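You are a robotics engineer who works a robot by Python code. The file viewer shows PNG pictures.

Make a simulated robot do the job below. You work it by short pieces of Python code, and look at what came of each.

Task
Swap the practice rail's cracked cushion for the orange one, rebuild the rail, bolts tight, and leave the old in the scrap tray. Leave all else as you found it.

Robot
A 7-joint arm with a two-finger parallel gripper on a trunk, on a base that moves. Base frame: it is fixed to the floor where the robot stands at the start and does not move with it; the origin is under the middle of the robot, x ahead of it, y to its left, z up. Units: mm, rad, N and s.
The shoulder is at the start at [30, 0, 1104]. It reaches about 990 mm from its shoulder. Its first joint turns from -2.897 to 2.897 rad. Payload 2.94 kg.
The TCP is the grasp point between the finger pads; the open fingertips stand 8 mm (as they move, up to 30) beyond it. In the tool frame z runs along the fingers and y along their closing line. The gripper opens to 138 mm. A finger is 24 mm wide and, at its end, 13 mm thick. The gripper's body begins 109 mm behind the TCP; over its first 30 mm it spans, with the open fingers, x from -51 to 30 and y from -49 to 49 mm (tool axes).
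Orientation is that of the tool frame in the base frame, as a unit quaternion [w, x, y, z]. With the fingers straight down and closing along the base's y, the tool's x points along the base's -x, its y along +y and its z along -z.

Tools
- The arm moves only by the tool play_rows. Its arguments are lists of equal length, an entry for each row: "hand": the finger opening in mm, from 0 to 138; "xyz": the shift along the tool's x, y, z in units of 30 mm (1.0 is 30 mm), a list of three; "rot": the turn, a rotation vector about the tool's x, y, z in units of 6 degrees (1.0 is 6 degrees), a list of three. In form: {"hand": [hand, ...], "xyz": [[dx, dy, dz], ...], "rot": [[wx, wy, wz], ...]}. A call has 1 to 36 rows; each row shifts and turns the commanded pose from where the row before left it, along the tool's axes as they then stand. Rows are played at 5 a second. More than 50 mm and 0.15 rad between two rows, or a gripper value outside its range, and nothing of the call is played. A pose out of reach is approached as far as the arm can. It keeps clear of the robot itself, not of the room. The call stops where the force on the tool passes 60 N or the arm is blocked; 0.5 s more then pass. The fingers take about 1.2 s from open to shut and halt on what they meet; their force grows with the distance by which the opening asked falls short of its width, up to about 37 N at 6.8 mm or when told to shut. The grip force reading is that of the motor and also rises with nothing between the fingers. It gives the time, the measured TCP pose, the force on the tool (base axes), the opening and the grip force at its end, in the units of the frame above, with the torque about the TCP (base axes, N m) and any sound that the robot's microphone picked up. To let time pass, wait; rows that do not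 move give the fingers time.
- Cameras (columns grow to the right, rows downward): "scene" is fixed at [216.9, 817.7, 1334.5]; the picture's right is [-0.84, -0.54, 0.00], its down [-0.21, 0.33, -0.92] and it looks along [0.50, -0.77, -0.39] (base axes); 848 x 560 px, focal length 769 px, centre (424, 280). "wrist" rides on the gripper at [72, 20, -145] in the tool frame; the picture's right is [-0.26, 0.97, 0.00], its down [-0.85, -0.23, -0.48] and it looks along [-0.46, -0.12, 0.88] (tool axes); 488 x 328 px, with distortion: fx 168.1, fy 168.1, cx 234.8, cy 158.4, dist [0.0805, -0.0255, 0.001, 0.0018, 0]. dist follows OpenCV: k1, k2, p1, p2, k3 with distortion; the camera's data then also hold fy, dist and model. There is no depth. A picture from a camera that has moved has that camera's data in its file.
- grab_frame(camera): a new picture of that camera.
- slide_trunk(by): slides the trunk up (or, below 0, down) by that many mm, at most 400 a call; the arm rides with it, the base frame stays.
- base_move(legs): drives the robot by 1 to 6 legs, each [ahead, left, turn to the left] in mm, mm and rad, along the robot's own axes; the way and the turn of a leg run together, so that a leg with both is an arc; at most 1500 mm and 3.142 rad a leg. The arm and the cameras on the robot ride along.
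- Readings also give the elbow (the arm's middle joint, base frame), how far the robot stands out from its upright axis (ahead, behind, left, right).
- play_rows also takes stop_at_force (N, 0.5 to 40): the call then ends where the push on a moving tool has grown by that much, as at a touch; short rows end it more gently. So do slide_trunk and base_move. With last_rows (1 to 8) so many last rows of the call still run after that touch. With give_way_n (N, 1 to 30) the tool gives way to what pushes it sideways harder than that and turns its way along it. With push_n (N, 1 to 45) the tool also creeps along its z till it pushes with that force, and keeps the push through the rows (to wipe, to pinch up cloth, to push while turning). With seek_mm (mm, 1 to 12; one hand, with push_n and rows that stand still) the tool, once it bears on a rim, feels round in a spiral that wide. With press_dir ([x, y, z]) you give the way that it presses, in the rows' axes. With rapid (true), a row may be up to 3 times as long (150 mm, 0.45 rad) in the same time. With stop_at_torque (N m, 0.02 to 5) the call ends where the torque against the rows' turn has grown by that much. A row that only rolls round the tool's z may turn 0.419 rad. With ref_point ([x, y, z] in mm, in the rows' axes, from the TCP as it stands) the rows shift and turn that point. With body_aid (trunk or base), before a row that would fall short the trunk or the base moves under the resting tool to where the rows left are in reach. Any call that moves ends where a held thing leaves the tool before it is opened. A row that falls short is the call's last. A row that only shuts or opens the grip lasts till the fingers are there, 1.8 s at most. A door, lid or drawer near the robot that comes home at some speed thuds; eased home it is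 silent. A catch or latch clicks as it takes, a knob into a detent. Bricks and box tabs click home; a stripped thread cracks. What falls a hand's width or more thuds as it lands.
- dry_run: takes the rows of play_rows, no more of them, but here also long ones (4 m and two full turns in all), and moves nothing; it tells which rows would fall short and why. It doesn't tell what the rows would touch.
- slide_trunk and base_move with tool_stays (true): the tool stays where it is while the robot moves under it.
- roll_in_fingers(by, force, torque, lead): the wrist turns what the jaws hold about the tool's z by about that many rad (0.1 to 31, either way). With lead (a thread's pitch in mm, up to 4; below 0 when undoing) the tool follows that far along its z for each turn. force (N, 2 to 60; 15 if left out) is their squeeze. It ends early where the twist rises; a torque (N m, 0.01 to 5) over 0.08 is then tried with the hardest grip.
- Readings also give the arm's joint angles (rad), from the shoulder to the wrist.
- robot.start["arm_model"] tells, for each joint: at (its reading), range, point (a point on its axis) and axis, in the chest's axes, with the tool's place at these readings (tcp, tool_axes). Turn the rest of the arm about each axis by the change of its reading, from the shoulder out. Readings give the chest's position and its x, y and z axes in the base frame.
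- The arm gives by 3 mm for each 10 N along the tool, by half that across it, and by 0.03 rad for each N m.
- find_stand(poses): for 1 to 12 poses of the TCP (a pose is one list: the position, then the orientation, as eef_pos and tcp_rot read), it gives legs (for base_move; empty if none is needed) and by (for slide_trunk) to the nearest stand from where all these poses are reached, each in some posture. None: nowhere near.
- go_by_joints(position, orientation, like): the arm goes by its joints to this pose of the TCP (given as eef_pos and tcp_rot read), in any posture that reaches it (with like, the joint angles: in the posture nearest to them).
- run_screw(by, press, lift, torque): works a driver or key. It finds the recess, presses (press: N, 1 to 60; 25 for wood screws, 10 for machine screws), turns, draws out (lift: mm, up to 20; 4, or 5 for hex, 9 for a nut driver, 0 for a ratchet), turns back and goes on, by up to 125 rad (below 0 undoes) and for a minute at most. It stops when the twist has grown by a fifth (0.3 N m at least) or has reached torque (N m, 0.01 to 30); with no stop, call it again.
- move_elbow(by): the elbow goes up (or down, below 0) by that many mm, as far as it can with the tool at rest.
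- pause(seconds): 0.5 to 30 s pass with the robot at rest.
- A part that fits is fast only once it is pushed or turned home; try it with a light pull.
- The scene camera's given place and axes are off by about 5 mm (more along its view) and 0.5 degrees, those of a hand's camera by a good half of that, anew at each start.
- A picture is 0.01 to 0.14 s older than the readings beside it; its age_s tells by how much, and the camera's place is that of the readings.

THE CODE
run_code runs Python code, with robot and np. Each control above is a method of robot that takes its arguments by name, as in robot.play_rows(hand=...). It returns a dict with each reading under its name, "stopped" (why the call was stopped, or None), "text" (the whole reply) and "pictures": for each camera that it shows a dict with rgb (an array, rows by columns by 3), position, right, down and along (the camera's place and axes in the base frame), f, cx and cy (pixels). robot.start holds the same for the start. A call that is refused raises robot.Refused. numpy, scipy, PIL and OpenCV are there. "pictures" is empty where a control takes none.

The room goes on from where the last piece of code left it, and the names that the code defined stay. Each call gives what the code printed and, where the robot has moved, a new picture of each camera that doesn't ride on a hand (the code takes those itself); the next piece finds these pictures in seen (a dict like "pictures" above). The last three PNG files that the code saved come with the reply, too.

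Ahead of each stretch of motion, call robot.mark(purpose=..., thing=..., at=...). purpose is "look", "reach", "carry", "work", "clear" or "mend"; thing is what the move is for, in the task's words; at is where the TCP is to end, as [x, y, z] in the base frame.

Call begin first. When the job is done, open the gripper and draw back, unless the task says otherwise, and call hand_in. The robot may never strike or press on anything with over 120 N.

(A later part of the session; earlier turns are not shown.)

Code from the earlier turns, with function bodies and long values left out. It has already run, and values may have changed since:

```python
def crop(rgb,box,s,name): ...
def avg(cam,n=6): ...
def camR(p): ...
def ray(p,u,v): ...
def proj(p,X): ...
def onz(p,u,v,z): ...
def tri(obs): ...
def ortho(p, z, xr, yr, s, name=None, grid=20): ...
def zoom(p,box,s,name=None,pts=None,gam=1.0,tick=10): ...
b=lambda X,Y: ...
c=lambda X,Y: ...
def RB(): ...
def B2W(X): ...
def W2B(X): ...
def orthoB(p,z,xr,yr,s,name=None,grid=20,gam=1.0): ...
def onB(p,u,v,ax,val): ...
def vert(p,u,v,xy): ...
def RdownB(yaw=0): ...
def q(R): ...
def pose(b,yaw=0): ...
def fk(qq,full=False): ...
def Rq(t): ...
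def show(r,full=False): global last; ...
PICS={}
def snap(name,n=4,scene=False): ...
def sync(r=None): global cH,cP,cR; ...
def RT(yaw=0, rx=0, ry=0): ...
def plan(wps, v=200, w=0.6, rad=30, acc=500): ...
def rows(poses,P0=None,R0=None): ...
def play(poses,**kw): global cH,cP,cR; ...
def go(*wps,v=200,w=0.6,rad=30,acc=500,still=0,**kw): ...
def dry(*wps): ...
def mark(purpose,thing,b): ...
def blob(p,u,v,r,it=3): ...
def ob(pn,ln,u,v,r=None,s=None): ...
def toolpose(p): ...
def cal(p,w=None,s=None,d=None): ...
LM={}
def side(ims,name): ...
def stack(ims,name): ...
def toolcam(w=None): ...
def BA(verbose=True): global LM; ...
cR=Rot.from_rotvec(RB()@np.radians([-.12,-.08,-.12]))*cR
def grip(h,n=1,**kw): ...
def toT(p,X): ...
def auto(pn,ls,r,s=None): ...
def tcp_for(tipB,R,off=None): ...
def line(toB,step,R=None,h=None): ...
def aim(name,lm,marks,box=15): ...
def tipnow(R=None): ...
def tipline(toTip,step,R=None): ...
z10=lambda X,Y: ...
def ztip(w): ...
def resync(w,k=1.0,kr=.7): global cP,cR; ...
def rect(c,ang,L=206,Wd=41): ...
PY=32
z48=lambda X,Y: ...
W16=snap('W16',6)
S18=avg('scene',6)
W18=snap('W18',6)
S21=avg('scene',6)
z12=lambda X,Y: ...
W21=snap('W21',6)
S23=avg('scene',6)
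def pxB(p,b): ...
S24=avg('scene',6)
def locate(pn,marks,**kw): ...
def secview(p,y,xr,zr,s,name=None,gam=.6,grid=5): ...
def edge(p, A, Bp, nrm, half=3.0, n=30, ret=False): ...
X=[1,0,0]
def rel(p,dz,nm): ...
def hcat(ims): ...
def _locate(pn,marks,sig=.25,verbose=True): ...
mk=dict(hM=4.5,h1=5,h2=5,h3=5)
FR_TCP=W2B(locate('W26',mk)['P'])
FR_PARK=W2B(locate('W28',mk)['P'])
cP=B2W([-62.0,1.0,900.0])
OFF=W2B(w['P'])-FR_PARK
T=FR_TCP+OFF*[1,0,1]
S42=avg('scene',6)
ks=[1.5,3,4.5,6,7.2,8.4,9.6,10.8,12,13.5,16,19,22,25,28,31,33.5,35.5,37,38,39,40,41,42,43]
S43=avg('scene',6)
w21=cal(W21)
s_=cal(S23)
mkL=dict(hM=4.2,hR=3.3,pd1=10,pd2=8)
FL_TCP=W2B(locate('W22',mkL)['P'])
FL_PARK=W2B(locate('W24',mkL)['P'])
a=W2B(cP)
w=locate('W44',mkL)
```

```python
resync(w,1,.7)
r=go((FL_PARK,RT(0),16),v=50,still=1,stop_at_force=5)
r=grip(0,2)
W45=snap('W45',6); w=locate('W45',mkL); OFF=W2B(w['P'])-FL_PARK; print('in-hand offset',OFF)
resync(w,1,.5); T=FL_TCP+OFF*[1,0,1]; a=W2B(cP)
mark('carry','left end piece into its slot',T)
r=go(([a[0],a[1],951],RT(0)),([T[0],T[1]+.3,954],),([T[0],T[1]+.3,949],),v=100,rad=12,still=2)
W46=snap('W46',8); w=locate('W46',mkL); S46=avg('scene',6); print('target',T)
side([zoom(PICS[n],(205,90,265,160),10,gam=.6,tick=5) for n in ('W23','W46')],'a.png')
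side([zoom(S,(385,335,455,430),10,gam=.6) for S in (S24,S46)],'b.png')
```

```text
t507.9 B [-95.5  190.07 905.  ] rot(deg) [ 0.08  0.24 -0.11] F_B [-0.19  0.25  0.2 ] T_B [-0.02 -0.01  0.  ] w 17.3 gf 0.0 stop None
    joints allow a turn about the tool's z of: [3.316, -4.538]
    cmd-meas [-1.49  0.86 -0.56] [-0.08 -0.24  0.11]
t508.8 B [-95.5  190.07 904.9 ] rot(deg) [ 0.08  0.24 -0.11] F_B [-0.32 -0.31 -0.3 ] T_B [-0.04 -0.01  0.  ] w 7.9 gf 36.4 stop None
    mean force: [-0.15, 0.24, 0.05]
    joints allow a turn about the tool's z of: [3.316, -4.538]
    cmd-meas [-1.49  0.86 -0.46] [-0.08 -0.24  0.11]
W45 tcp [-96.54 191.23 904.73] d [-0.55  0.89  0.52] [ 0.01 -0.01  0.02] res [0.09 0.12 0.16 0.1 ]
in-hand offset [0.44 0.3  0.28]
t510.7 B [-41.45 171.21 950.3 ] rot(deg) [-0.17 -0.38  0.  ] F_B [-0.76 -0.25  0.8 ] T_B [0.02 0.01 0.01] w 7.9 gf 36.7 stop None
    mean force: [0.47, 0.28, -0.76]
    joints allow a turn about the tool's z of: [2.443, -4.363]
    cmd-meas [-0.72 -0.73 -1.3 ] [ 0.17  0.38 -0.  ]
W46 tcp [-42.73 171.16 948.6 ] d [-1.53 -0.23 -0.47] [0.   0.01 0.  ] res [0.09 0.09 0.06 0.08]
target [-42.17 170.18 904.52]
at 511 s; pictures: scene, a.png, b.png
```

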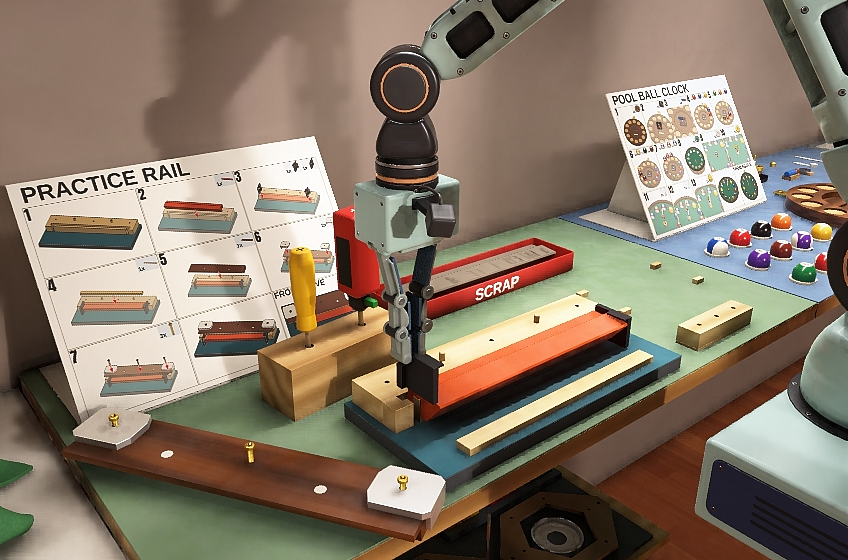

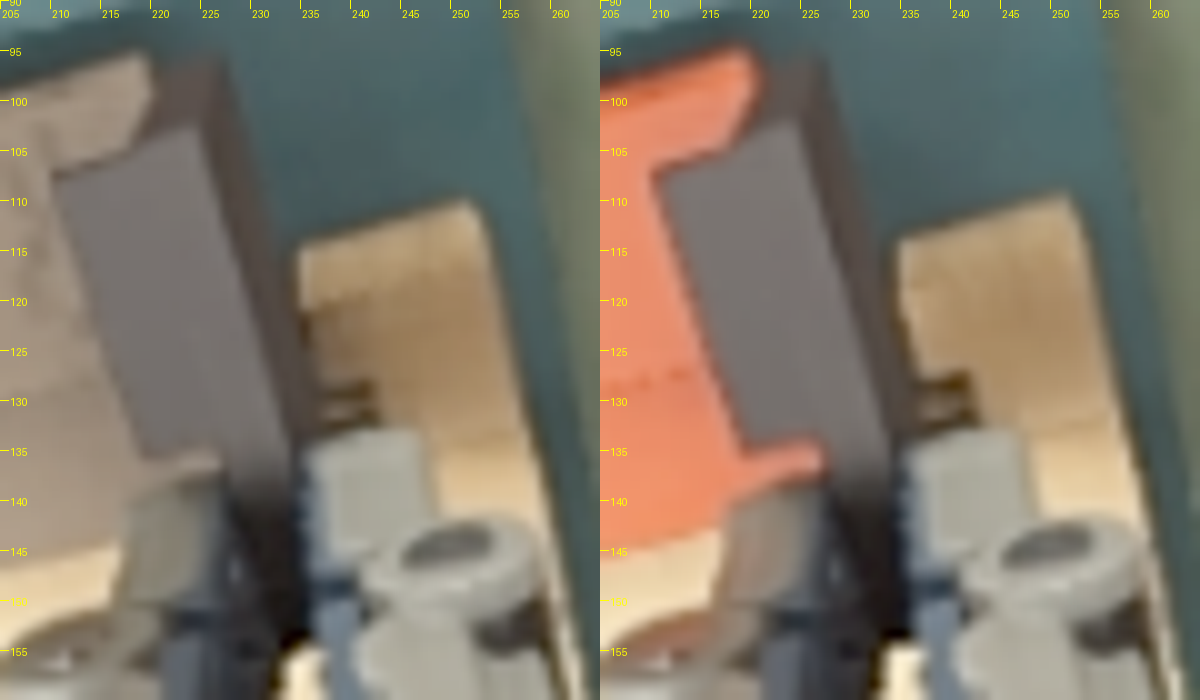

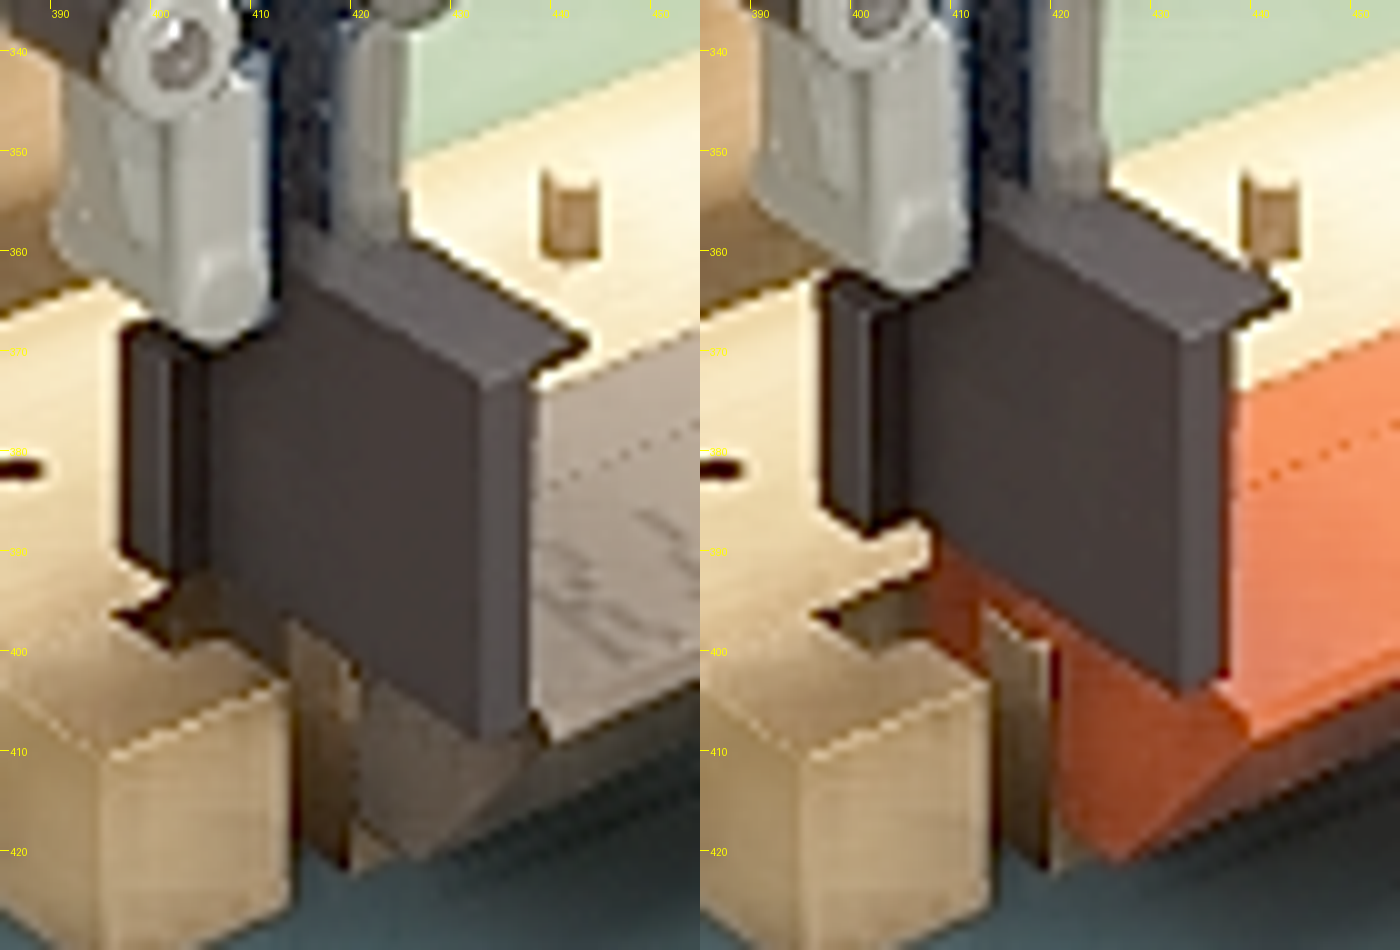

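```python
a=W2B(cP)+[0.3,-0.7,0]
ks=[1.5,3,4.5,6,7.5,9,10.5,11.7,12.9,14.1,15.3,16.5,18,21,24,27,30,33,36,38.5,40.5,42,43,44,45,46,47,48]
r=play([(B2W(a-[0,0,k]),cR,0) for k in ks],stop_at_force=6)
W47=snap('W47',6); w=locate('W47',mkL); S47=avg('scene',6)
side([zoom(S,(385,360,455,445),10,gam=.6) for S in (S21,S47)],'b.png')
```

```text
t517.0 B [-42.55 169.07 904.8 ] rot(deg) [-0.08 -0.24  0.  ] F_B [0.41 0.03 1.4 ] T_B [0.05 0.02 0.02] w 7.9 gf 37.1 stop stopped in row 28: the force on the tool changed by as much as was asked; the commanded pose now lies on the row's line, as far along as the tool got
    joints allow a turn about the tool's z of: [3.316, -4.363]
    stopped in row 28: the force on the tool changed by as much as was asked; the commanded pose now lies on the row's line, as far along as the tool got
W47 tcp [-42.53 170.28 904.83] d [-0.21  0.83 -0.22] [0.   0.01 0.01] res [0.07 0.03 0.09 0.07]
at 517 s; pictures: scene, b.png
```

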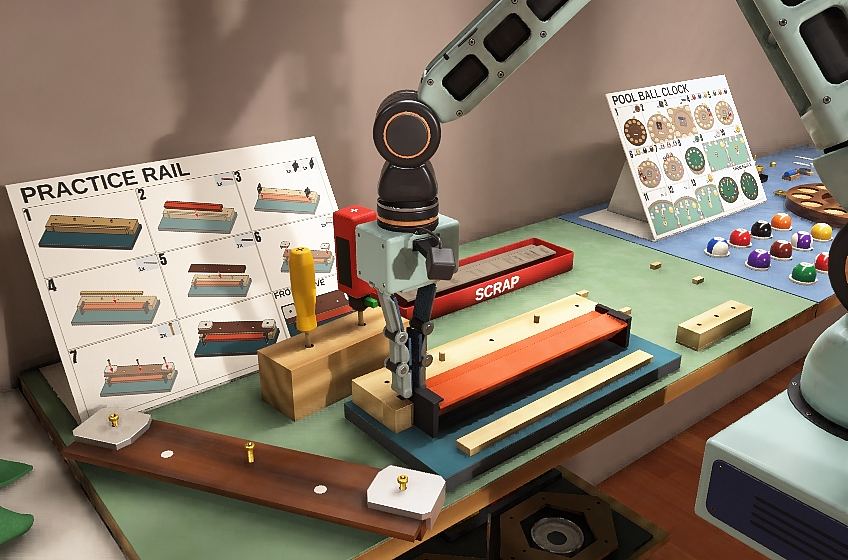

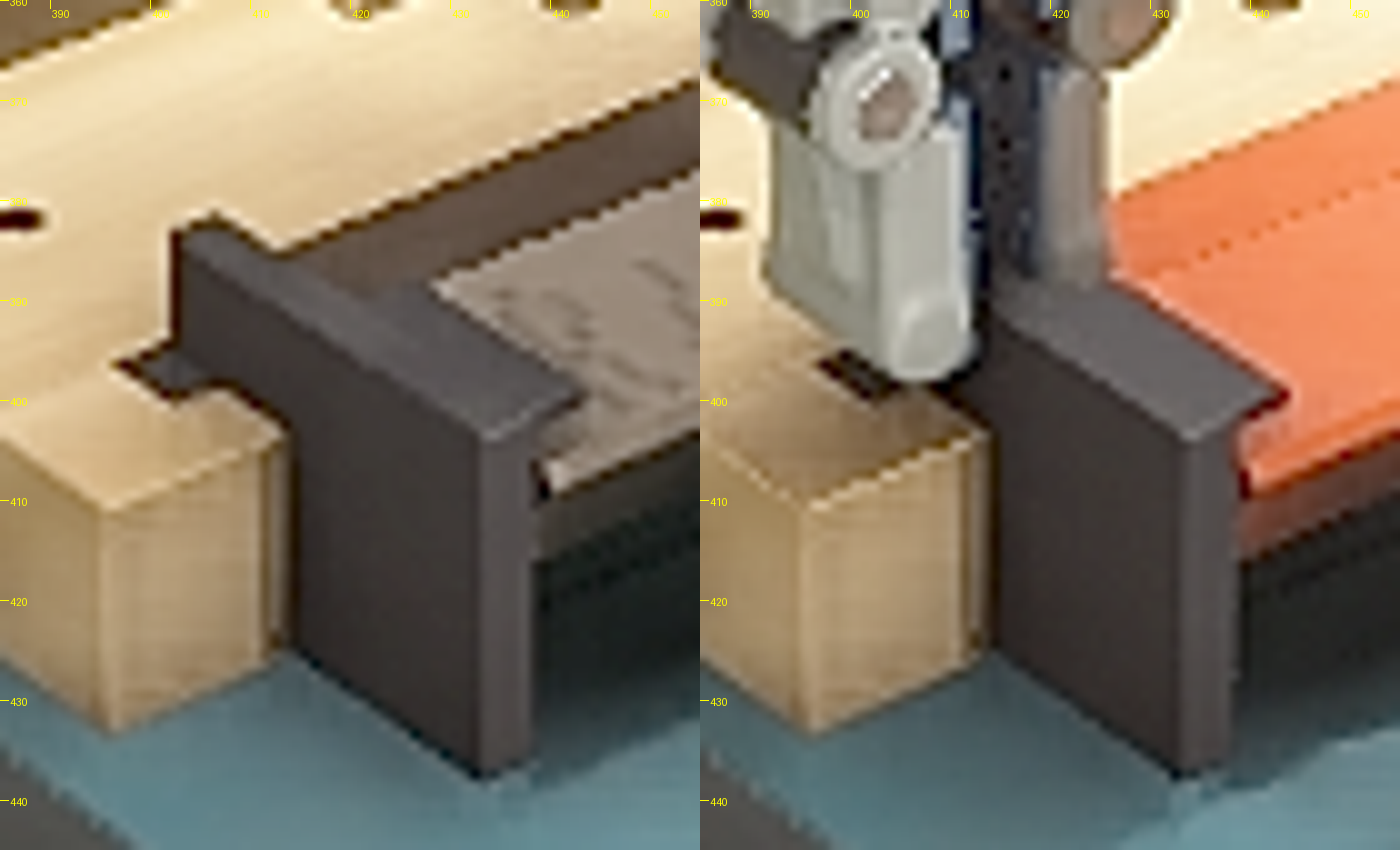

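```python
resync(w,1,.5)
mark('clear','left end piece',W2B(cP)+[0,0,30])
r=play([(cP,cR,h) for h in (9,14,17,17)]); a=W2B(cP)
mark('reach','wooden strip',[-128,0.8,874.3])
r=go(([a[0],a[1],940],RT(0),17),([-125,12,940],RT(84),34),([-128,0.8,900],RT(90),34),v=200,w=.72,rad=20,still=1)
W48=snap('W48',6); w=locate('W48',dict(hM=4.5,hL=3.3)); S48=avg('scene',6)
print('strip back',edge(w,[-116.5,-105,846],[-116.5,-25,846],X),edge(w,[-116.5,75,846],[-116.5,125,846],X),'front',edge(w,[-139.5,-105,846],[-139.5,-25,846],X))
print('subrail',edge(w,[29.5,-105,868],[29.5,-25,868],X))
Y=[0,1,0]
for n in ('W21','W25','W28','W44','W40'):
    p=cal(PICS[n]); sg=1 if W2B(p['P'])[1]>0 else -1; print(n,'end',edge(p,[-122,sg*164,846],[-134,sg*164,846],Y,n=6))
zoom(W48,(0,0,488,328),3,'b.png',tick=20)
```

```text
t518.2 B [-43.93 170.09 905.9 ] rot(deg) [-0.19 -0.26  0.  ] F_B [-0.1  -0.98  0.9 ] T_B [ 0.05 -0.   -0.01] w 16.3 gf 0.0 stop None
    mean force: [0.04, -0.03, 0.49]
    joints allow a turn about the tool's z of: [3.316, -4.363]
    cmd-meas [ 1.4   0.19 -1.07] [0.08 0.04 0.03]
t522.0 B [-128.03    0.1   899.2 ] rot(deg) [ 0.36  0.19 90.29] F_B [-0.57 -0.5  -0.3 ] T_B [-0.   -0.02  0.  ] w 33.9 gf 0.1 stop None
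    joints allow a turn about the tool's z of: [4.363, -2.793]
    cmd-meas [0.03 0.7  0.8 ] [-0.11 -0.35 -0.29]
W48 tcp [-127.71   -0.04  899.42] d [-0.06 -0.29  0.45] [ 0.01 -0.   -0.  ] res [0.12 0.16]
strip back [-115.17 -115.92    0.05] [-116.85 -117.15    0.1 ] front [-138.13 -138.96    0.04]
subrail [30.31 30.24  0.03]
W21 end [164.51 164.06   0.02]
W25 end [-163.16 -163.56    0.04]
W28 end [-162.92 -162.95    0.1 ]
W44 end [164.05 163.84   0.04]
W40 end [-162.94 -163.28    0.04]
at 522 s; pictures: scene, b.png
```

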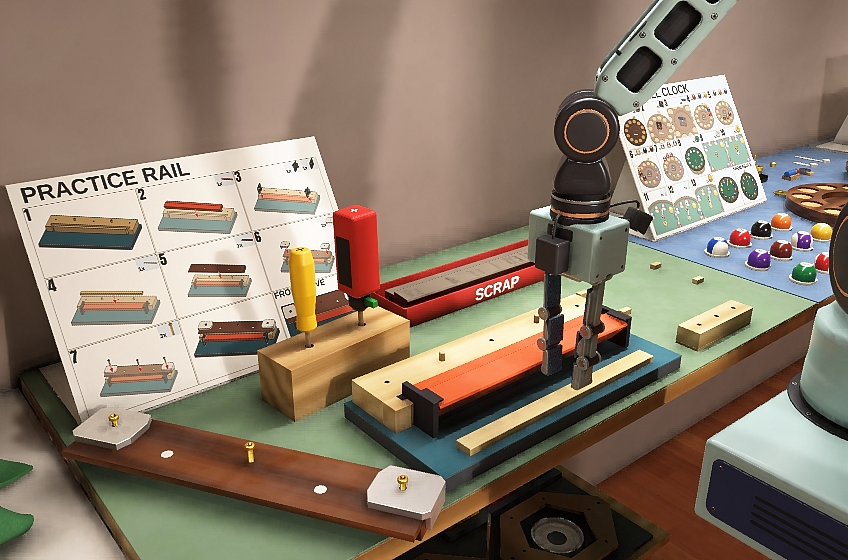

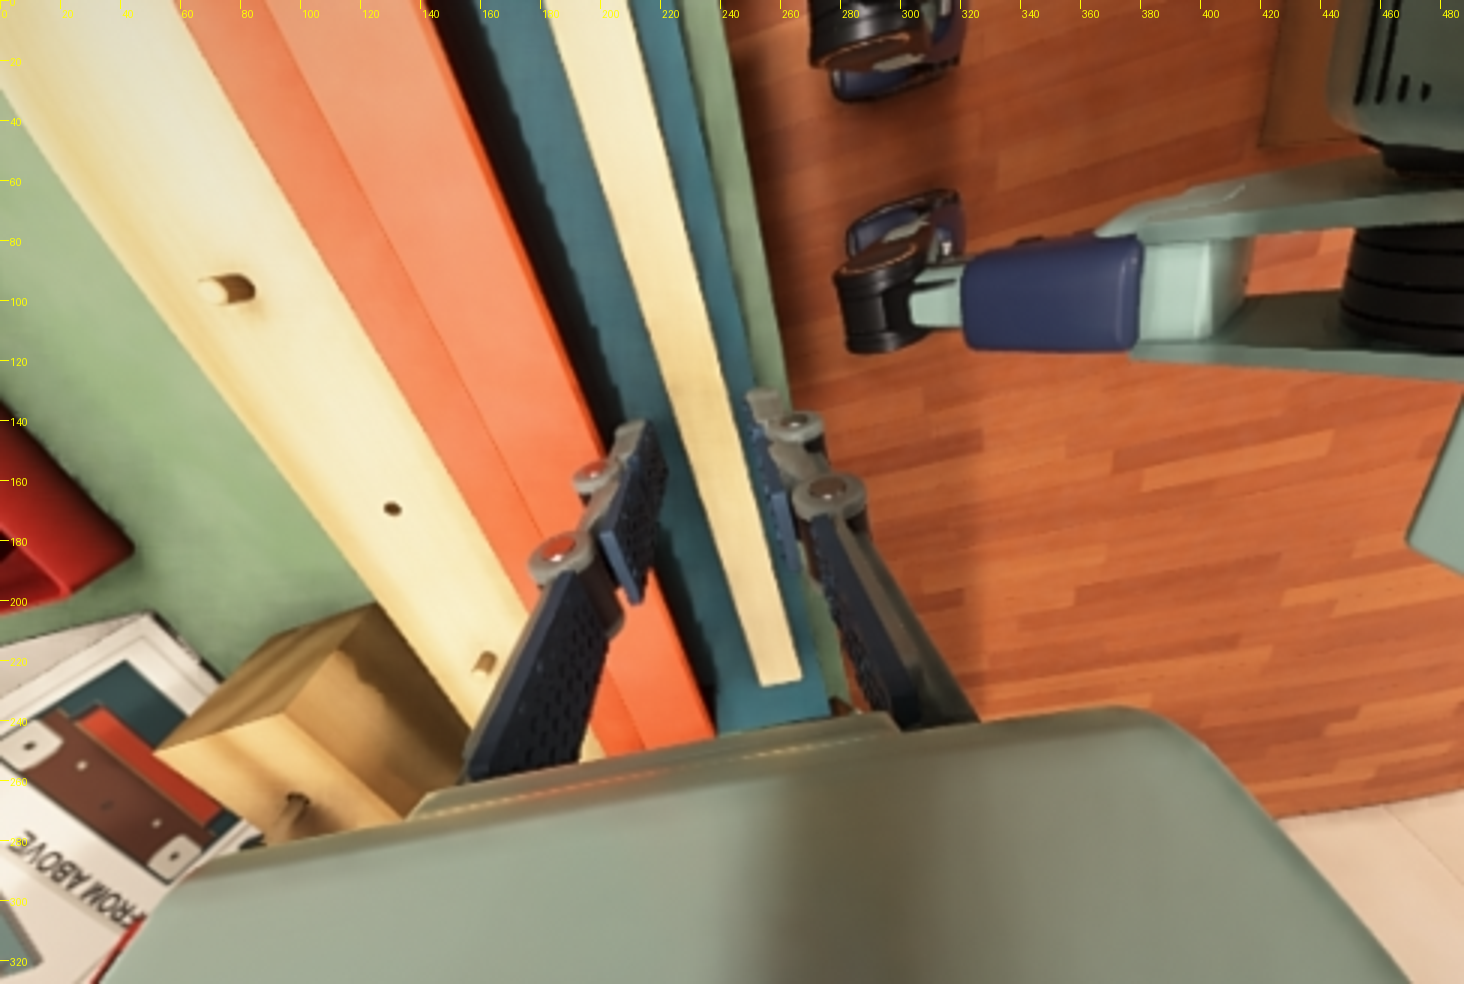

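```python
resync(w,1,.7)
r=go(([-127.6,0.5,874.3],RT(90.3),32),v=50,still=1,stop_at_force=4)
r=grip(0,2)
W49=snap('W49',6); w=locate('W49',dict(hM=4.8)); G_=W2B(w['P']); resync(w,.8,.5); a=W2B(cP)
T=np.array([-44.4,G_[1]-0.5,910.4+G_[2]-874.6]); print(T)
mark('carry','wooden strip onto the cushion',T)
if r['width']>18:
    r=go(([a[0],a[1],932],RT(90.2)),([T[0],T[1],934],RT(89.7)),([T[0],T[1],922],),v=110,rad=16,still=2)
W50=snap('W50',8); w=locate('W50',dict(hL=3.2)); S50=avg('scene',6)
def srel(p,dz,nm):
    print(nm,'tcp',W2B(p['P']),'subrail',edge(p,[29.5,-105,868],[29.5,-25,868],X),'\n   back',edge(p,[-33,-105,883+dz],[-33,-25,883+dz],X),edge(p,[-33,70,883+dz],[-33,125,883+dz],X),'front',edge(p,[-55.7,-105,883+dz],[-55.7,-25,883+dz],X,half=2),edge(p,[-55.7,90,883+dz],[-55.7,125,883+dz],X,half=2))
srel(w,W2B(w['P'])[2]-T[2],'W50'); srel(cal(W16),0,'W16 seat'); srel(cal(W18),0,'W18 seat')
zoom(W50,(0,0,488,328),3,'b.png',tick=20)
```

```text
t523.7 B [-127.86    1.52  873.9 ] rot(deg) [-0.23 -0.17 90.13] F_B [ 0.5  -0.57 -0.9 ] T_B [ 0.01 -0.04 -0.01] w 32.5 gf 0.1 stop None
    joints allow a turn about the tool's z of: [5.411, -2.793]
    cmd-meas [ 0.26 -1.02  0.4 ] [0.04 0.25 0.17]
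t524.7 B [-127.89    1.62  873.8 ] rot(deg) [-0.25 -0.04 90.13] F_B [0.57 0.5  0.  ] T_B [-0.03  0.01  0.  ] w 22.8 gf 36.7 stop None
    mean force: [0.21, -0.1, 0.1]
    joints allow a turn about the tool's z of: [5.411, -2.793]
    cmd-meas [ 0.29 -1.12  0.5 ] [0.13 0.19 0.17]
W49 tcp [-127.95    0.88  873.82] d [-0.21  0.03 -0.19] [0. 0. 0.] res [0.02]
[-44.4    0.38 909.62]
t527.0 B [-44.61  -0.42 921.8 ] rot(deg) [ 0.02 -0.13 89.72] F_B [ 0.63 -0.01  0.2 ] T_B [-0.04 -0.   -0.02] w 22.8 gf 36.8 stop None
    mean force: [-0.49, -0.05, -0.79]
    joints allow a turn about the tool's z of: [5.411, -2.618]
    cmd-meas [0.21 0.79 0.2 ] [-0.09  0.07 -0.02]
W50 tcp [-44.64  -0.2  921.44] d [-0.42 -0.06 -0.18] [-0.  0.  0.] res [0.07]
W50 tcp [-44.64  -0.2  921.44] subrail [30.44 30.46  0.06] 
   back [-34.07 -33.56   0.09] [-32.99 -33.45   0.13] front [-56.2  -55.97   0.03] [-55.99 -55.31   0.09]
W16 seat tcp [-45.1   -0.17 945.16] subrail [30.32 30.24  0.06] 
   back [-33.5  -33.7    0.09] [-33.3  -33.43   0.1 ] front [-55.6  -55.67   0.05] [-55.77 -55.97   0.13]
W18 seat tcp [-44.18  -0.63 910.72] subrail [30.6  30.58  0.05] 
   back [-33.43 -32.94   0.09] [-32.75 -32.96   0.12] front [-55.64 -55.56   0.03] [-55.62 -55.     0.08]
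at 527 s; pictures: scene, b.png
```

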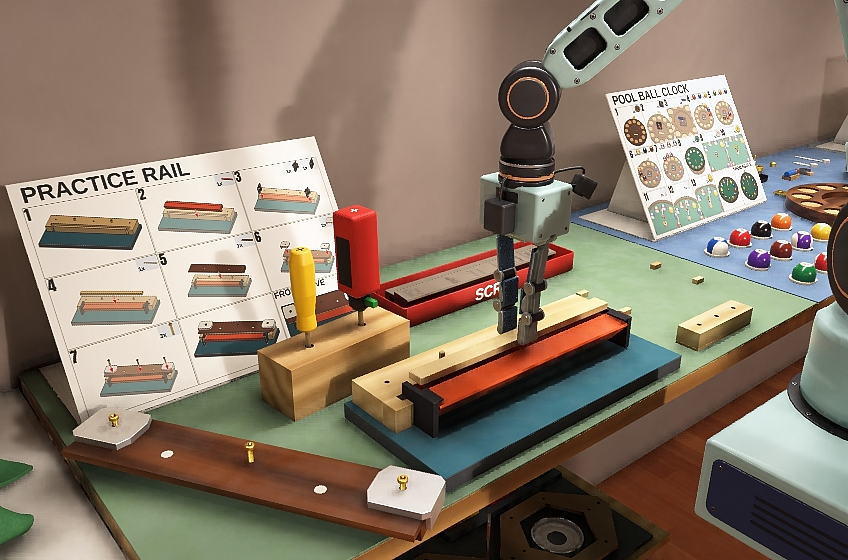

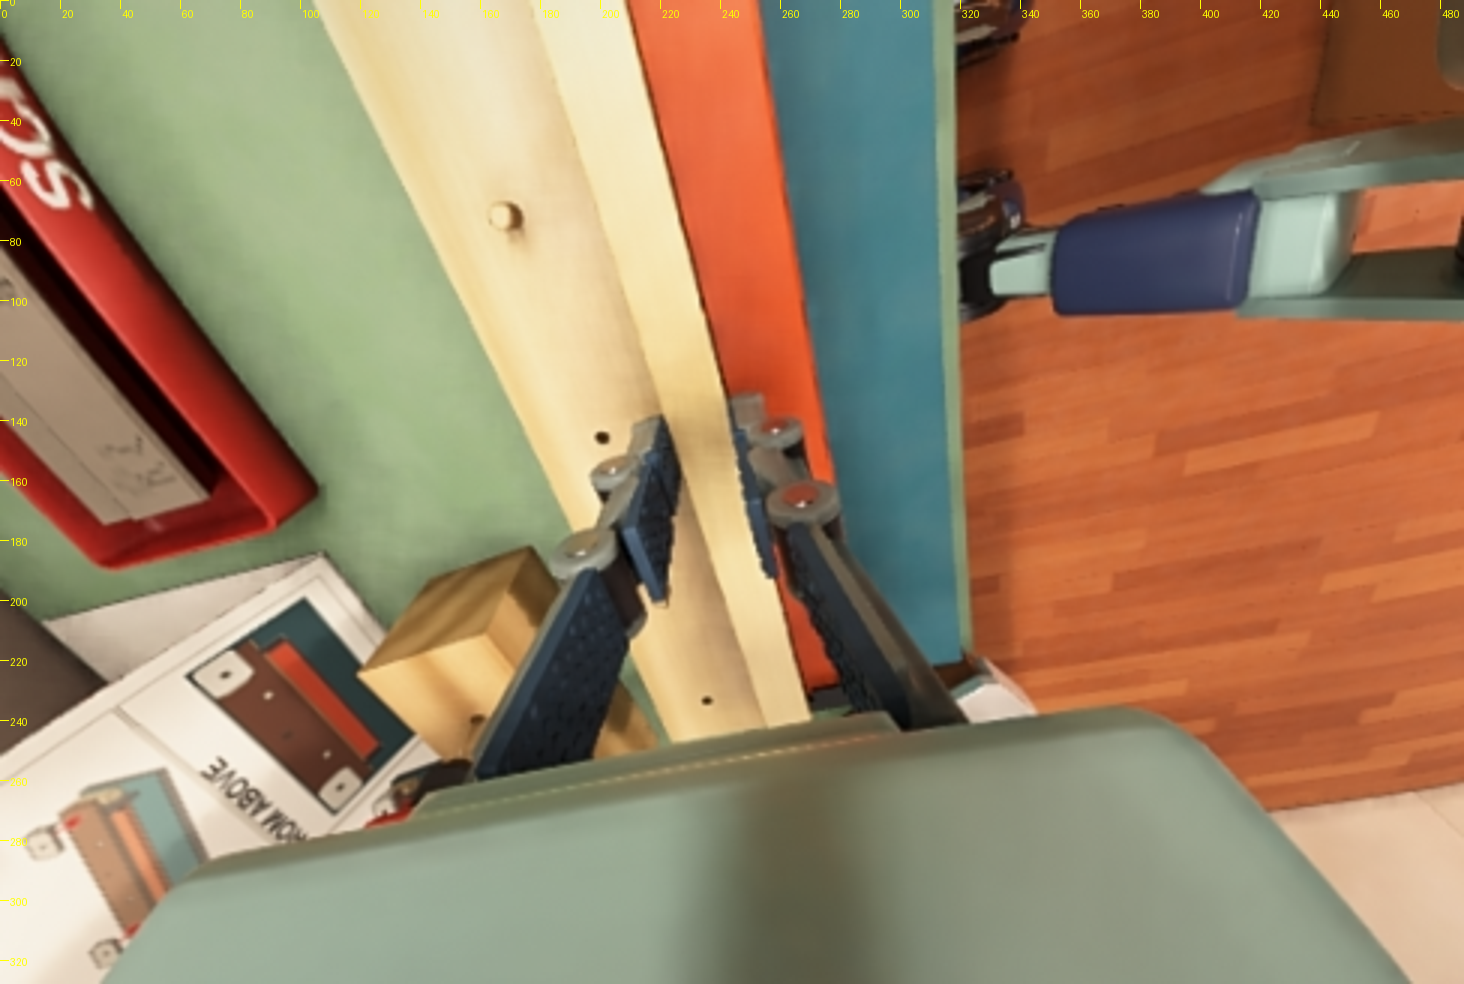

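```python
a=W2B(cP)+[0.6,0.4,0]
ks=[1,2.2,3.4,4.6,5.8,7,8.2,9.2,10.2,11,11.8,12.6,13.4,14.2,15]
r=play([(B2W(a-[0,0,k]),cR,0) for k in ks],stop_at_force=4)
W51=snap('W51',6); w=locate('W51',dict(hL=3.2)); S51=avg('scene',6); srel(w,0,'W51')
stack([hcat([zoom(S,bx,10,gam=.7) for S in (S18,S51)]) for bx in ((390,365,460,415),(575,290,645,335))],'a.png')
```

```text
t530.4 B [-42.35   1.37 910.7 ] rot(deg) [ 0.    0.   89.72] F_B [0.  0.  0.2] T_B [ 0.01  0.   -0.01] w 22.8 gf 37.1 stop stopped in row 15: the force on the tool changed by as much as was asked; the commanded pose now lies on the row's line, as far along as the tool got
    joints allow a turn about the tool's z of: [5.411, -2.618]
    stopped in row 15: the force on the tool changed by as much as was asked; the commanded pose now lies on the row's line, as far along as the tool got
W51 tcp [-42.8    1.63 909.96] d [-0.05  0.08  0.08] [ 0. -0.  0.] res [0.02]
W51 tcp [-42.8    1.63 909.96] subrail [30.61 30.53  0.04] 
   back [-32.24 -31.7    0.1 ] [-31.06 -31.47   0.12] front [-54.38 -54.25   0.03] [-54.44 -54.06   0.05]
at 530 s; pictures: scene, a.png
```

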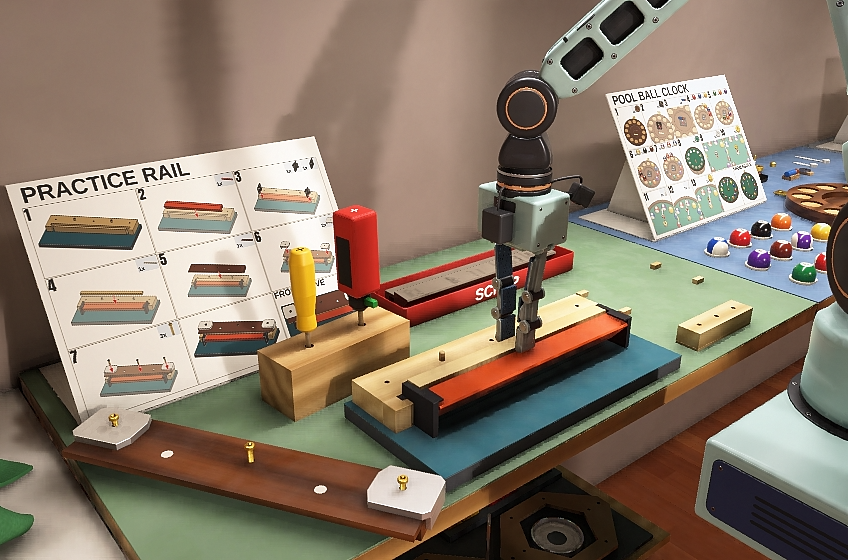

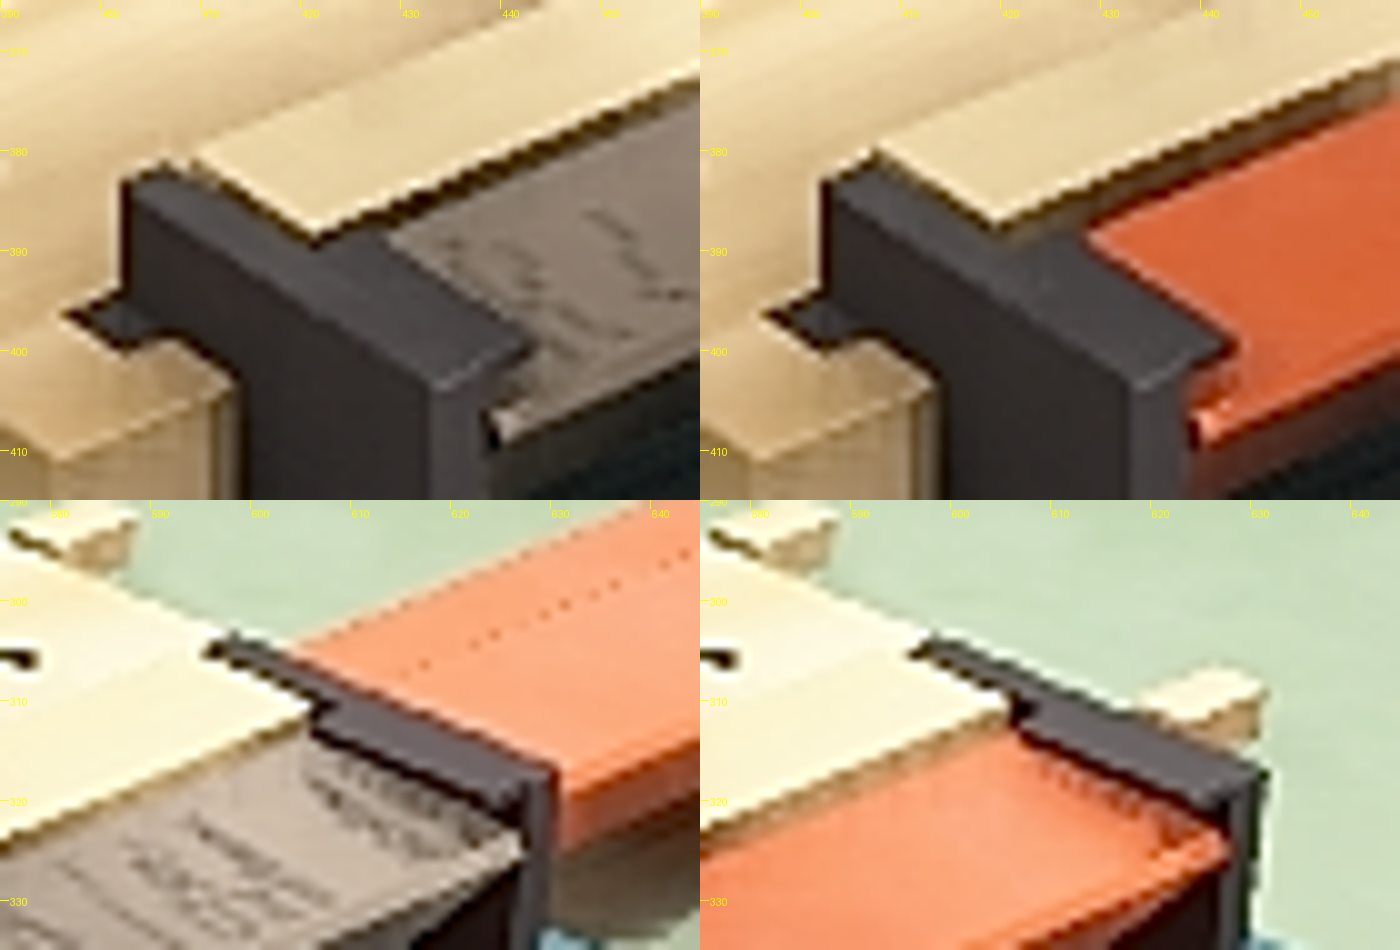

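```python
a=W2B(cP)
r=play([(B2W(a+d),cR,0) for d in ([-.5,-.5,0],[-1.1,-1.1,0],[-1.1,-1.1,0])])
W52=snap('W52',6); w=locate('W52',dict(hL=3.2)); S52=avg('scene',6); srel(w,0,'W52')
stack([hcat([zoom(S,bx,10,gam=.7) for S in (S18,S52)]) for bx in ((390,365,460,415),(575,290,645,335))],'a.png')
```

```text
t531.1 B [-44.11  -1.31 911.2 ] rot(deg) [ 0.    0.   89.72] F_B [-0.09  0.29 -0.5 ] T_B [0.01 0.   0.01] w 22.8 gf 36.9 stop None
    joints allow a turn about the tool's z of: [5.411, -2.618]
    cmd-meas [ 0.66  1.57 -0.5 ] [0. 0. 0.]
W52 tcp [-43.88  -1.37 910.53] d [ 0.27 -0.48 -0.51] [-0.  0. -0.] res [0.1]
W52 tcp [-43.88  -1.37 910.53] subrail [30.39 30.36  0.05] 
   back [-33.27 -32.63   0.07] [-31.92 -32.32   0.12] front [-55.47 -55.16   0.03] [-55.12 -54.42   0.07]
at 531 s; pictures: scene, a.png
```

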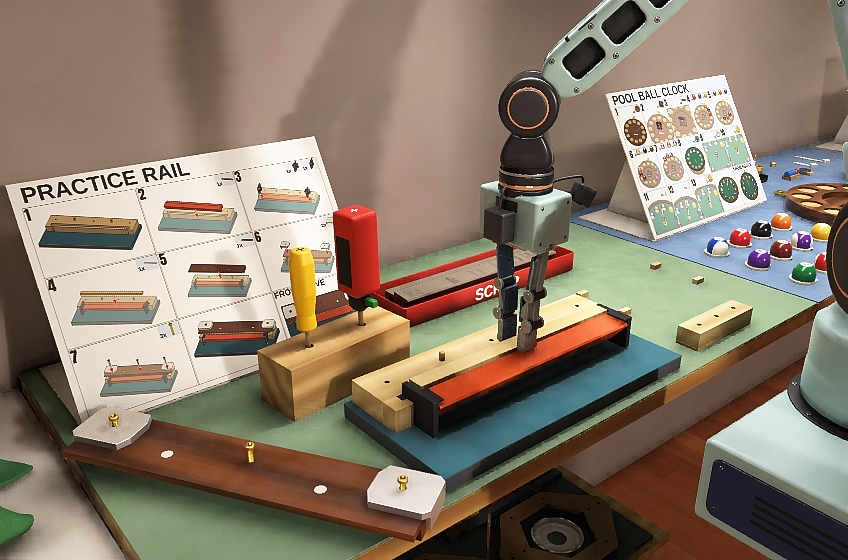

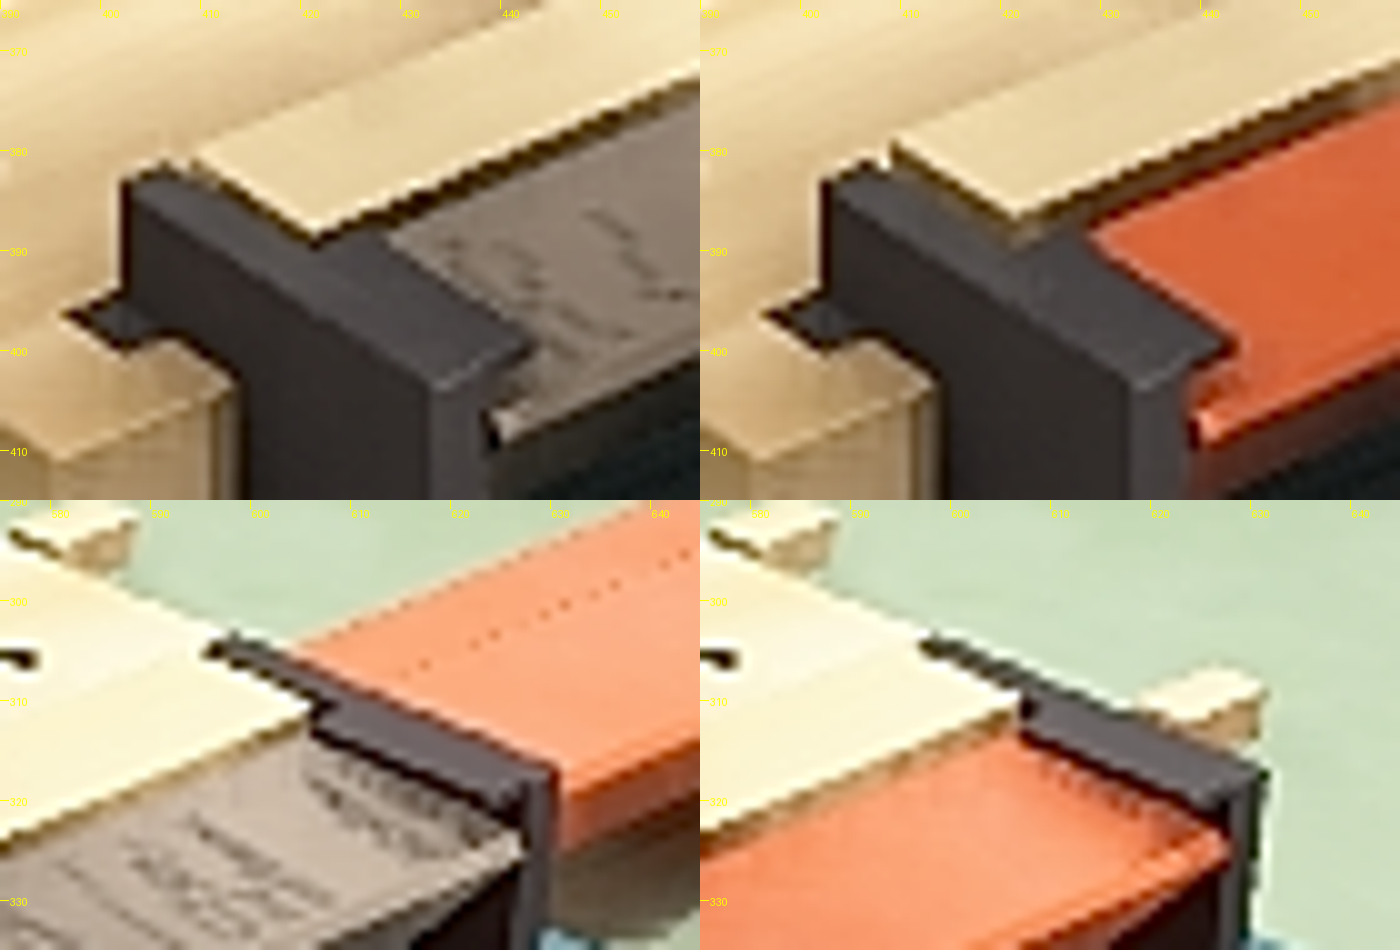

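```python
resync(w,.8,.5)
mark('clear','wooden strip',W2B(cP)+[0,0,35])
a=W2B(cP)
r=play([(cP,cR,22),(B2W(a+[0,0,.3]),cR,27),(B2W(a+[0,0,.8]),cR,32),(B2W(a+[0,0,1.5]),cR,32)])
mark('reach','cap rail',[-10,360,864])
r=go(([a[0],a[1],950],RT(90),34),([-45,200,965],RT(55),80),([-12,350,945],RT(PY+1),100),([-10,360,900],RT(PY),100),v=220,w=.7,rad=25,still=1)
S53=avg('scene',6); W53=snap('W53',6); w=locate('W53',dict(pd1=10,pd2=8))
stack([hcat([zoom(S,bx,10,gam=.7) for S in (S18,S53)]) for bx in ((390,365,460,415),(575,290,645,335))],'a.png')
zoom(W53,(0,0,488,328),3,'b.png',tick=20)
w15=locate('W15',dict(pd1=11,pd2=8))
```

```text
t532.5 B [-45.4    0.38 911.9 ] rot(deg) [ 0.    0.   89.72] F_B [-1.04  0.29  0.2 ] T_B [ 0.01 -0.02  0.01] w 32.6 gf 0.0 stop None
    joints allow a turn about the tool's z of: [5.411, -2.618]
    cmd-meas [ 1.6  -1.42  0.16] [ 0.06 -0.03 -0.  ]
t535.7 B [ -9.62 360.43 899.8 ] rot(deg) [ 0.    0.   31.96] F_B [ 0.31 -0.32  0.7 ] T_B [ 0.02  0.02 -0.05] w 99.8 gf 0.0 stop None
    joints allow a turn about the tool's z of: [3.316, -3.84]
    cmd-meas [-0.38 -0.43  0.2 ] [0.   0.   0.04]
W53 tcp [ -9.53 360.47 899.2 ] d [-0.71  0.4  -0.62] [ 0.  0. -0.] res [0.06 0.11]
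W15 tcp [ -9.95 360.47 864.11] d [-0.01  0.37 -0.18] [ 0.  0. -0.] res [0.03 0.02]
at 536 s; pictures: scene, a.png, b.png
```

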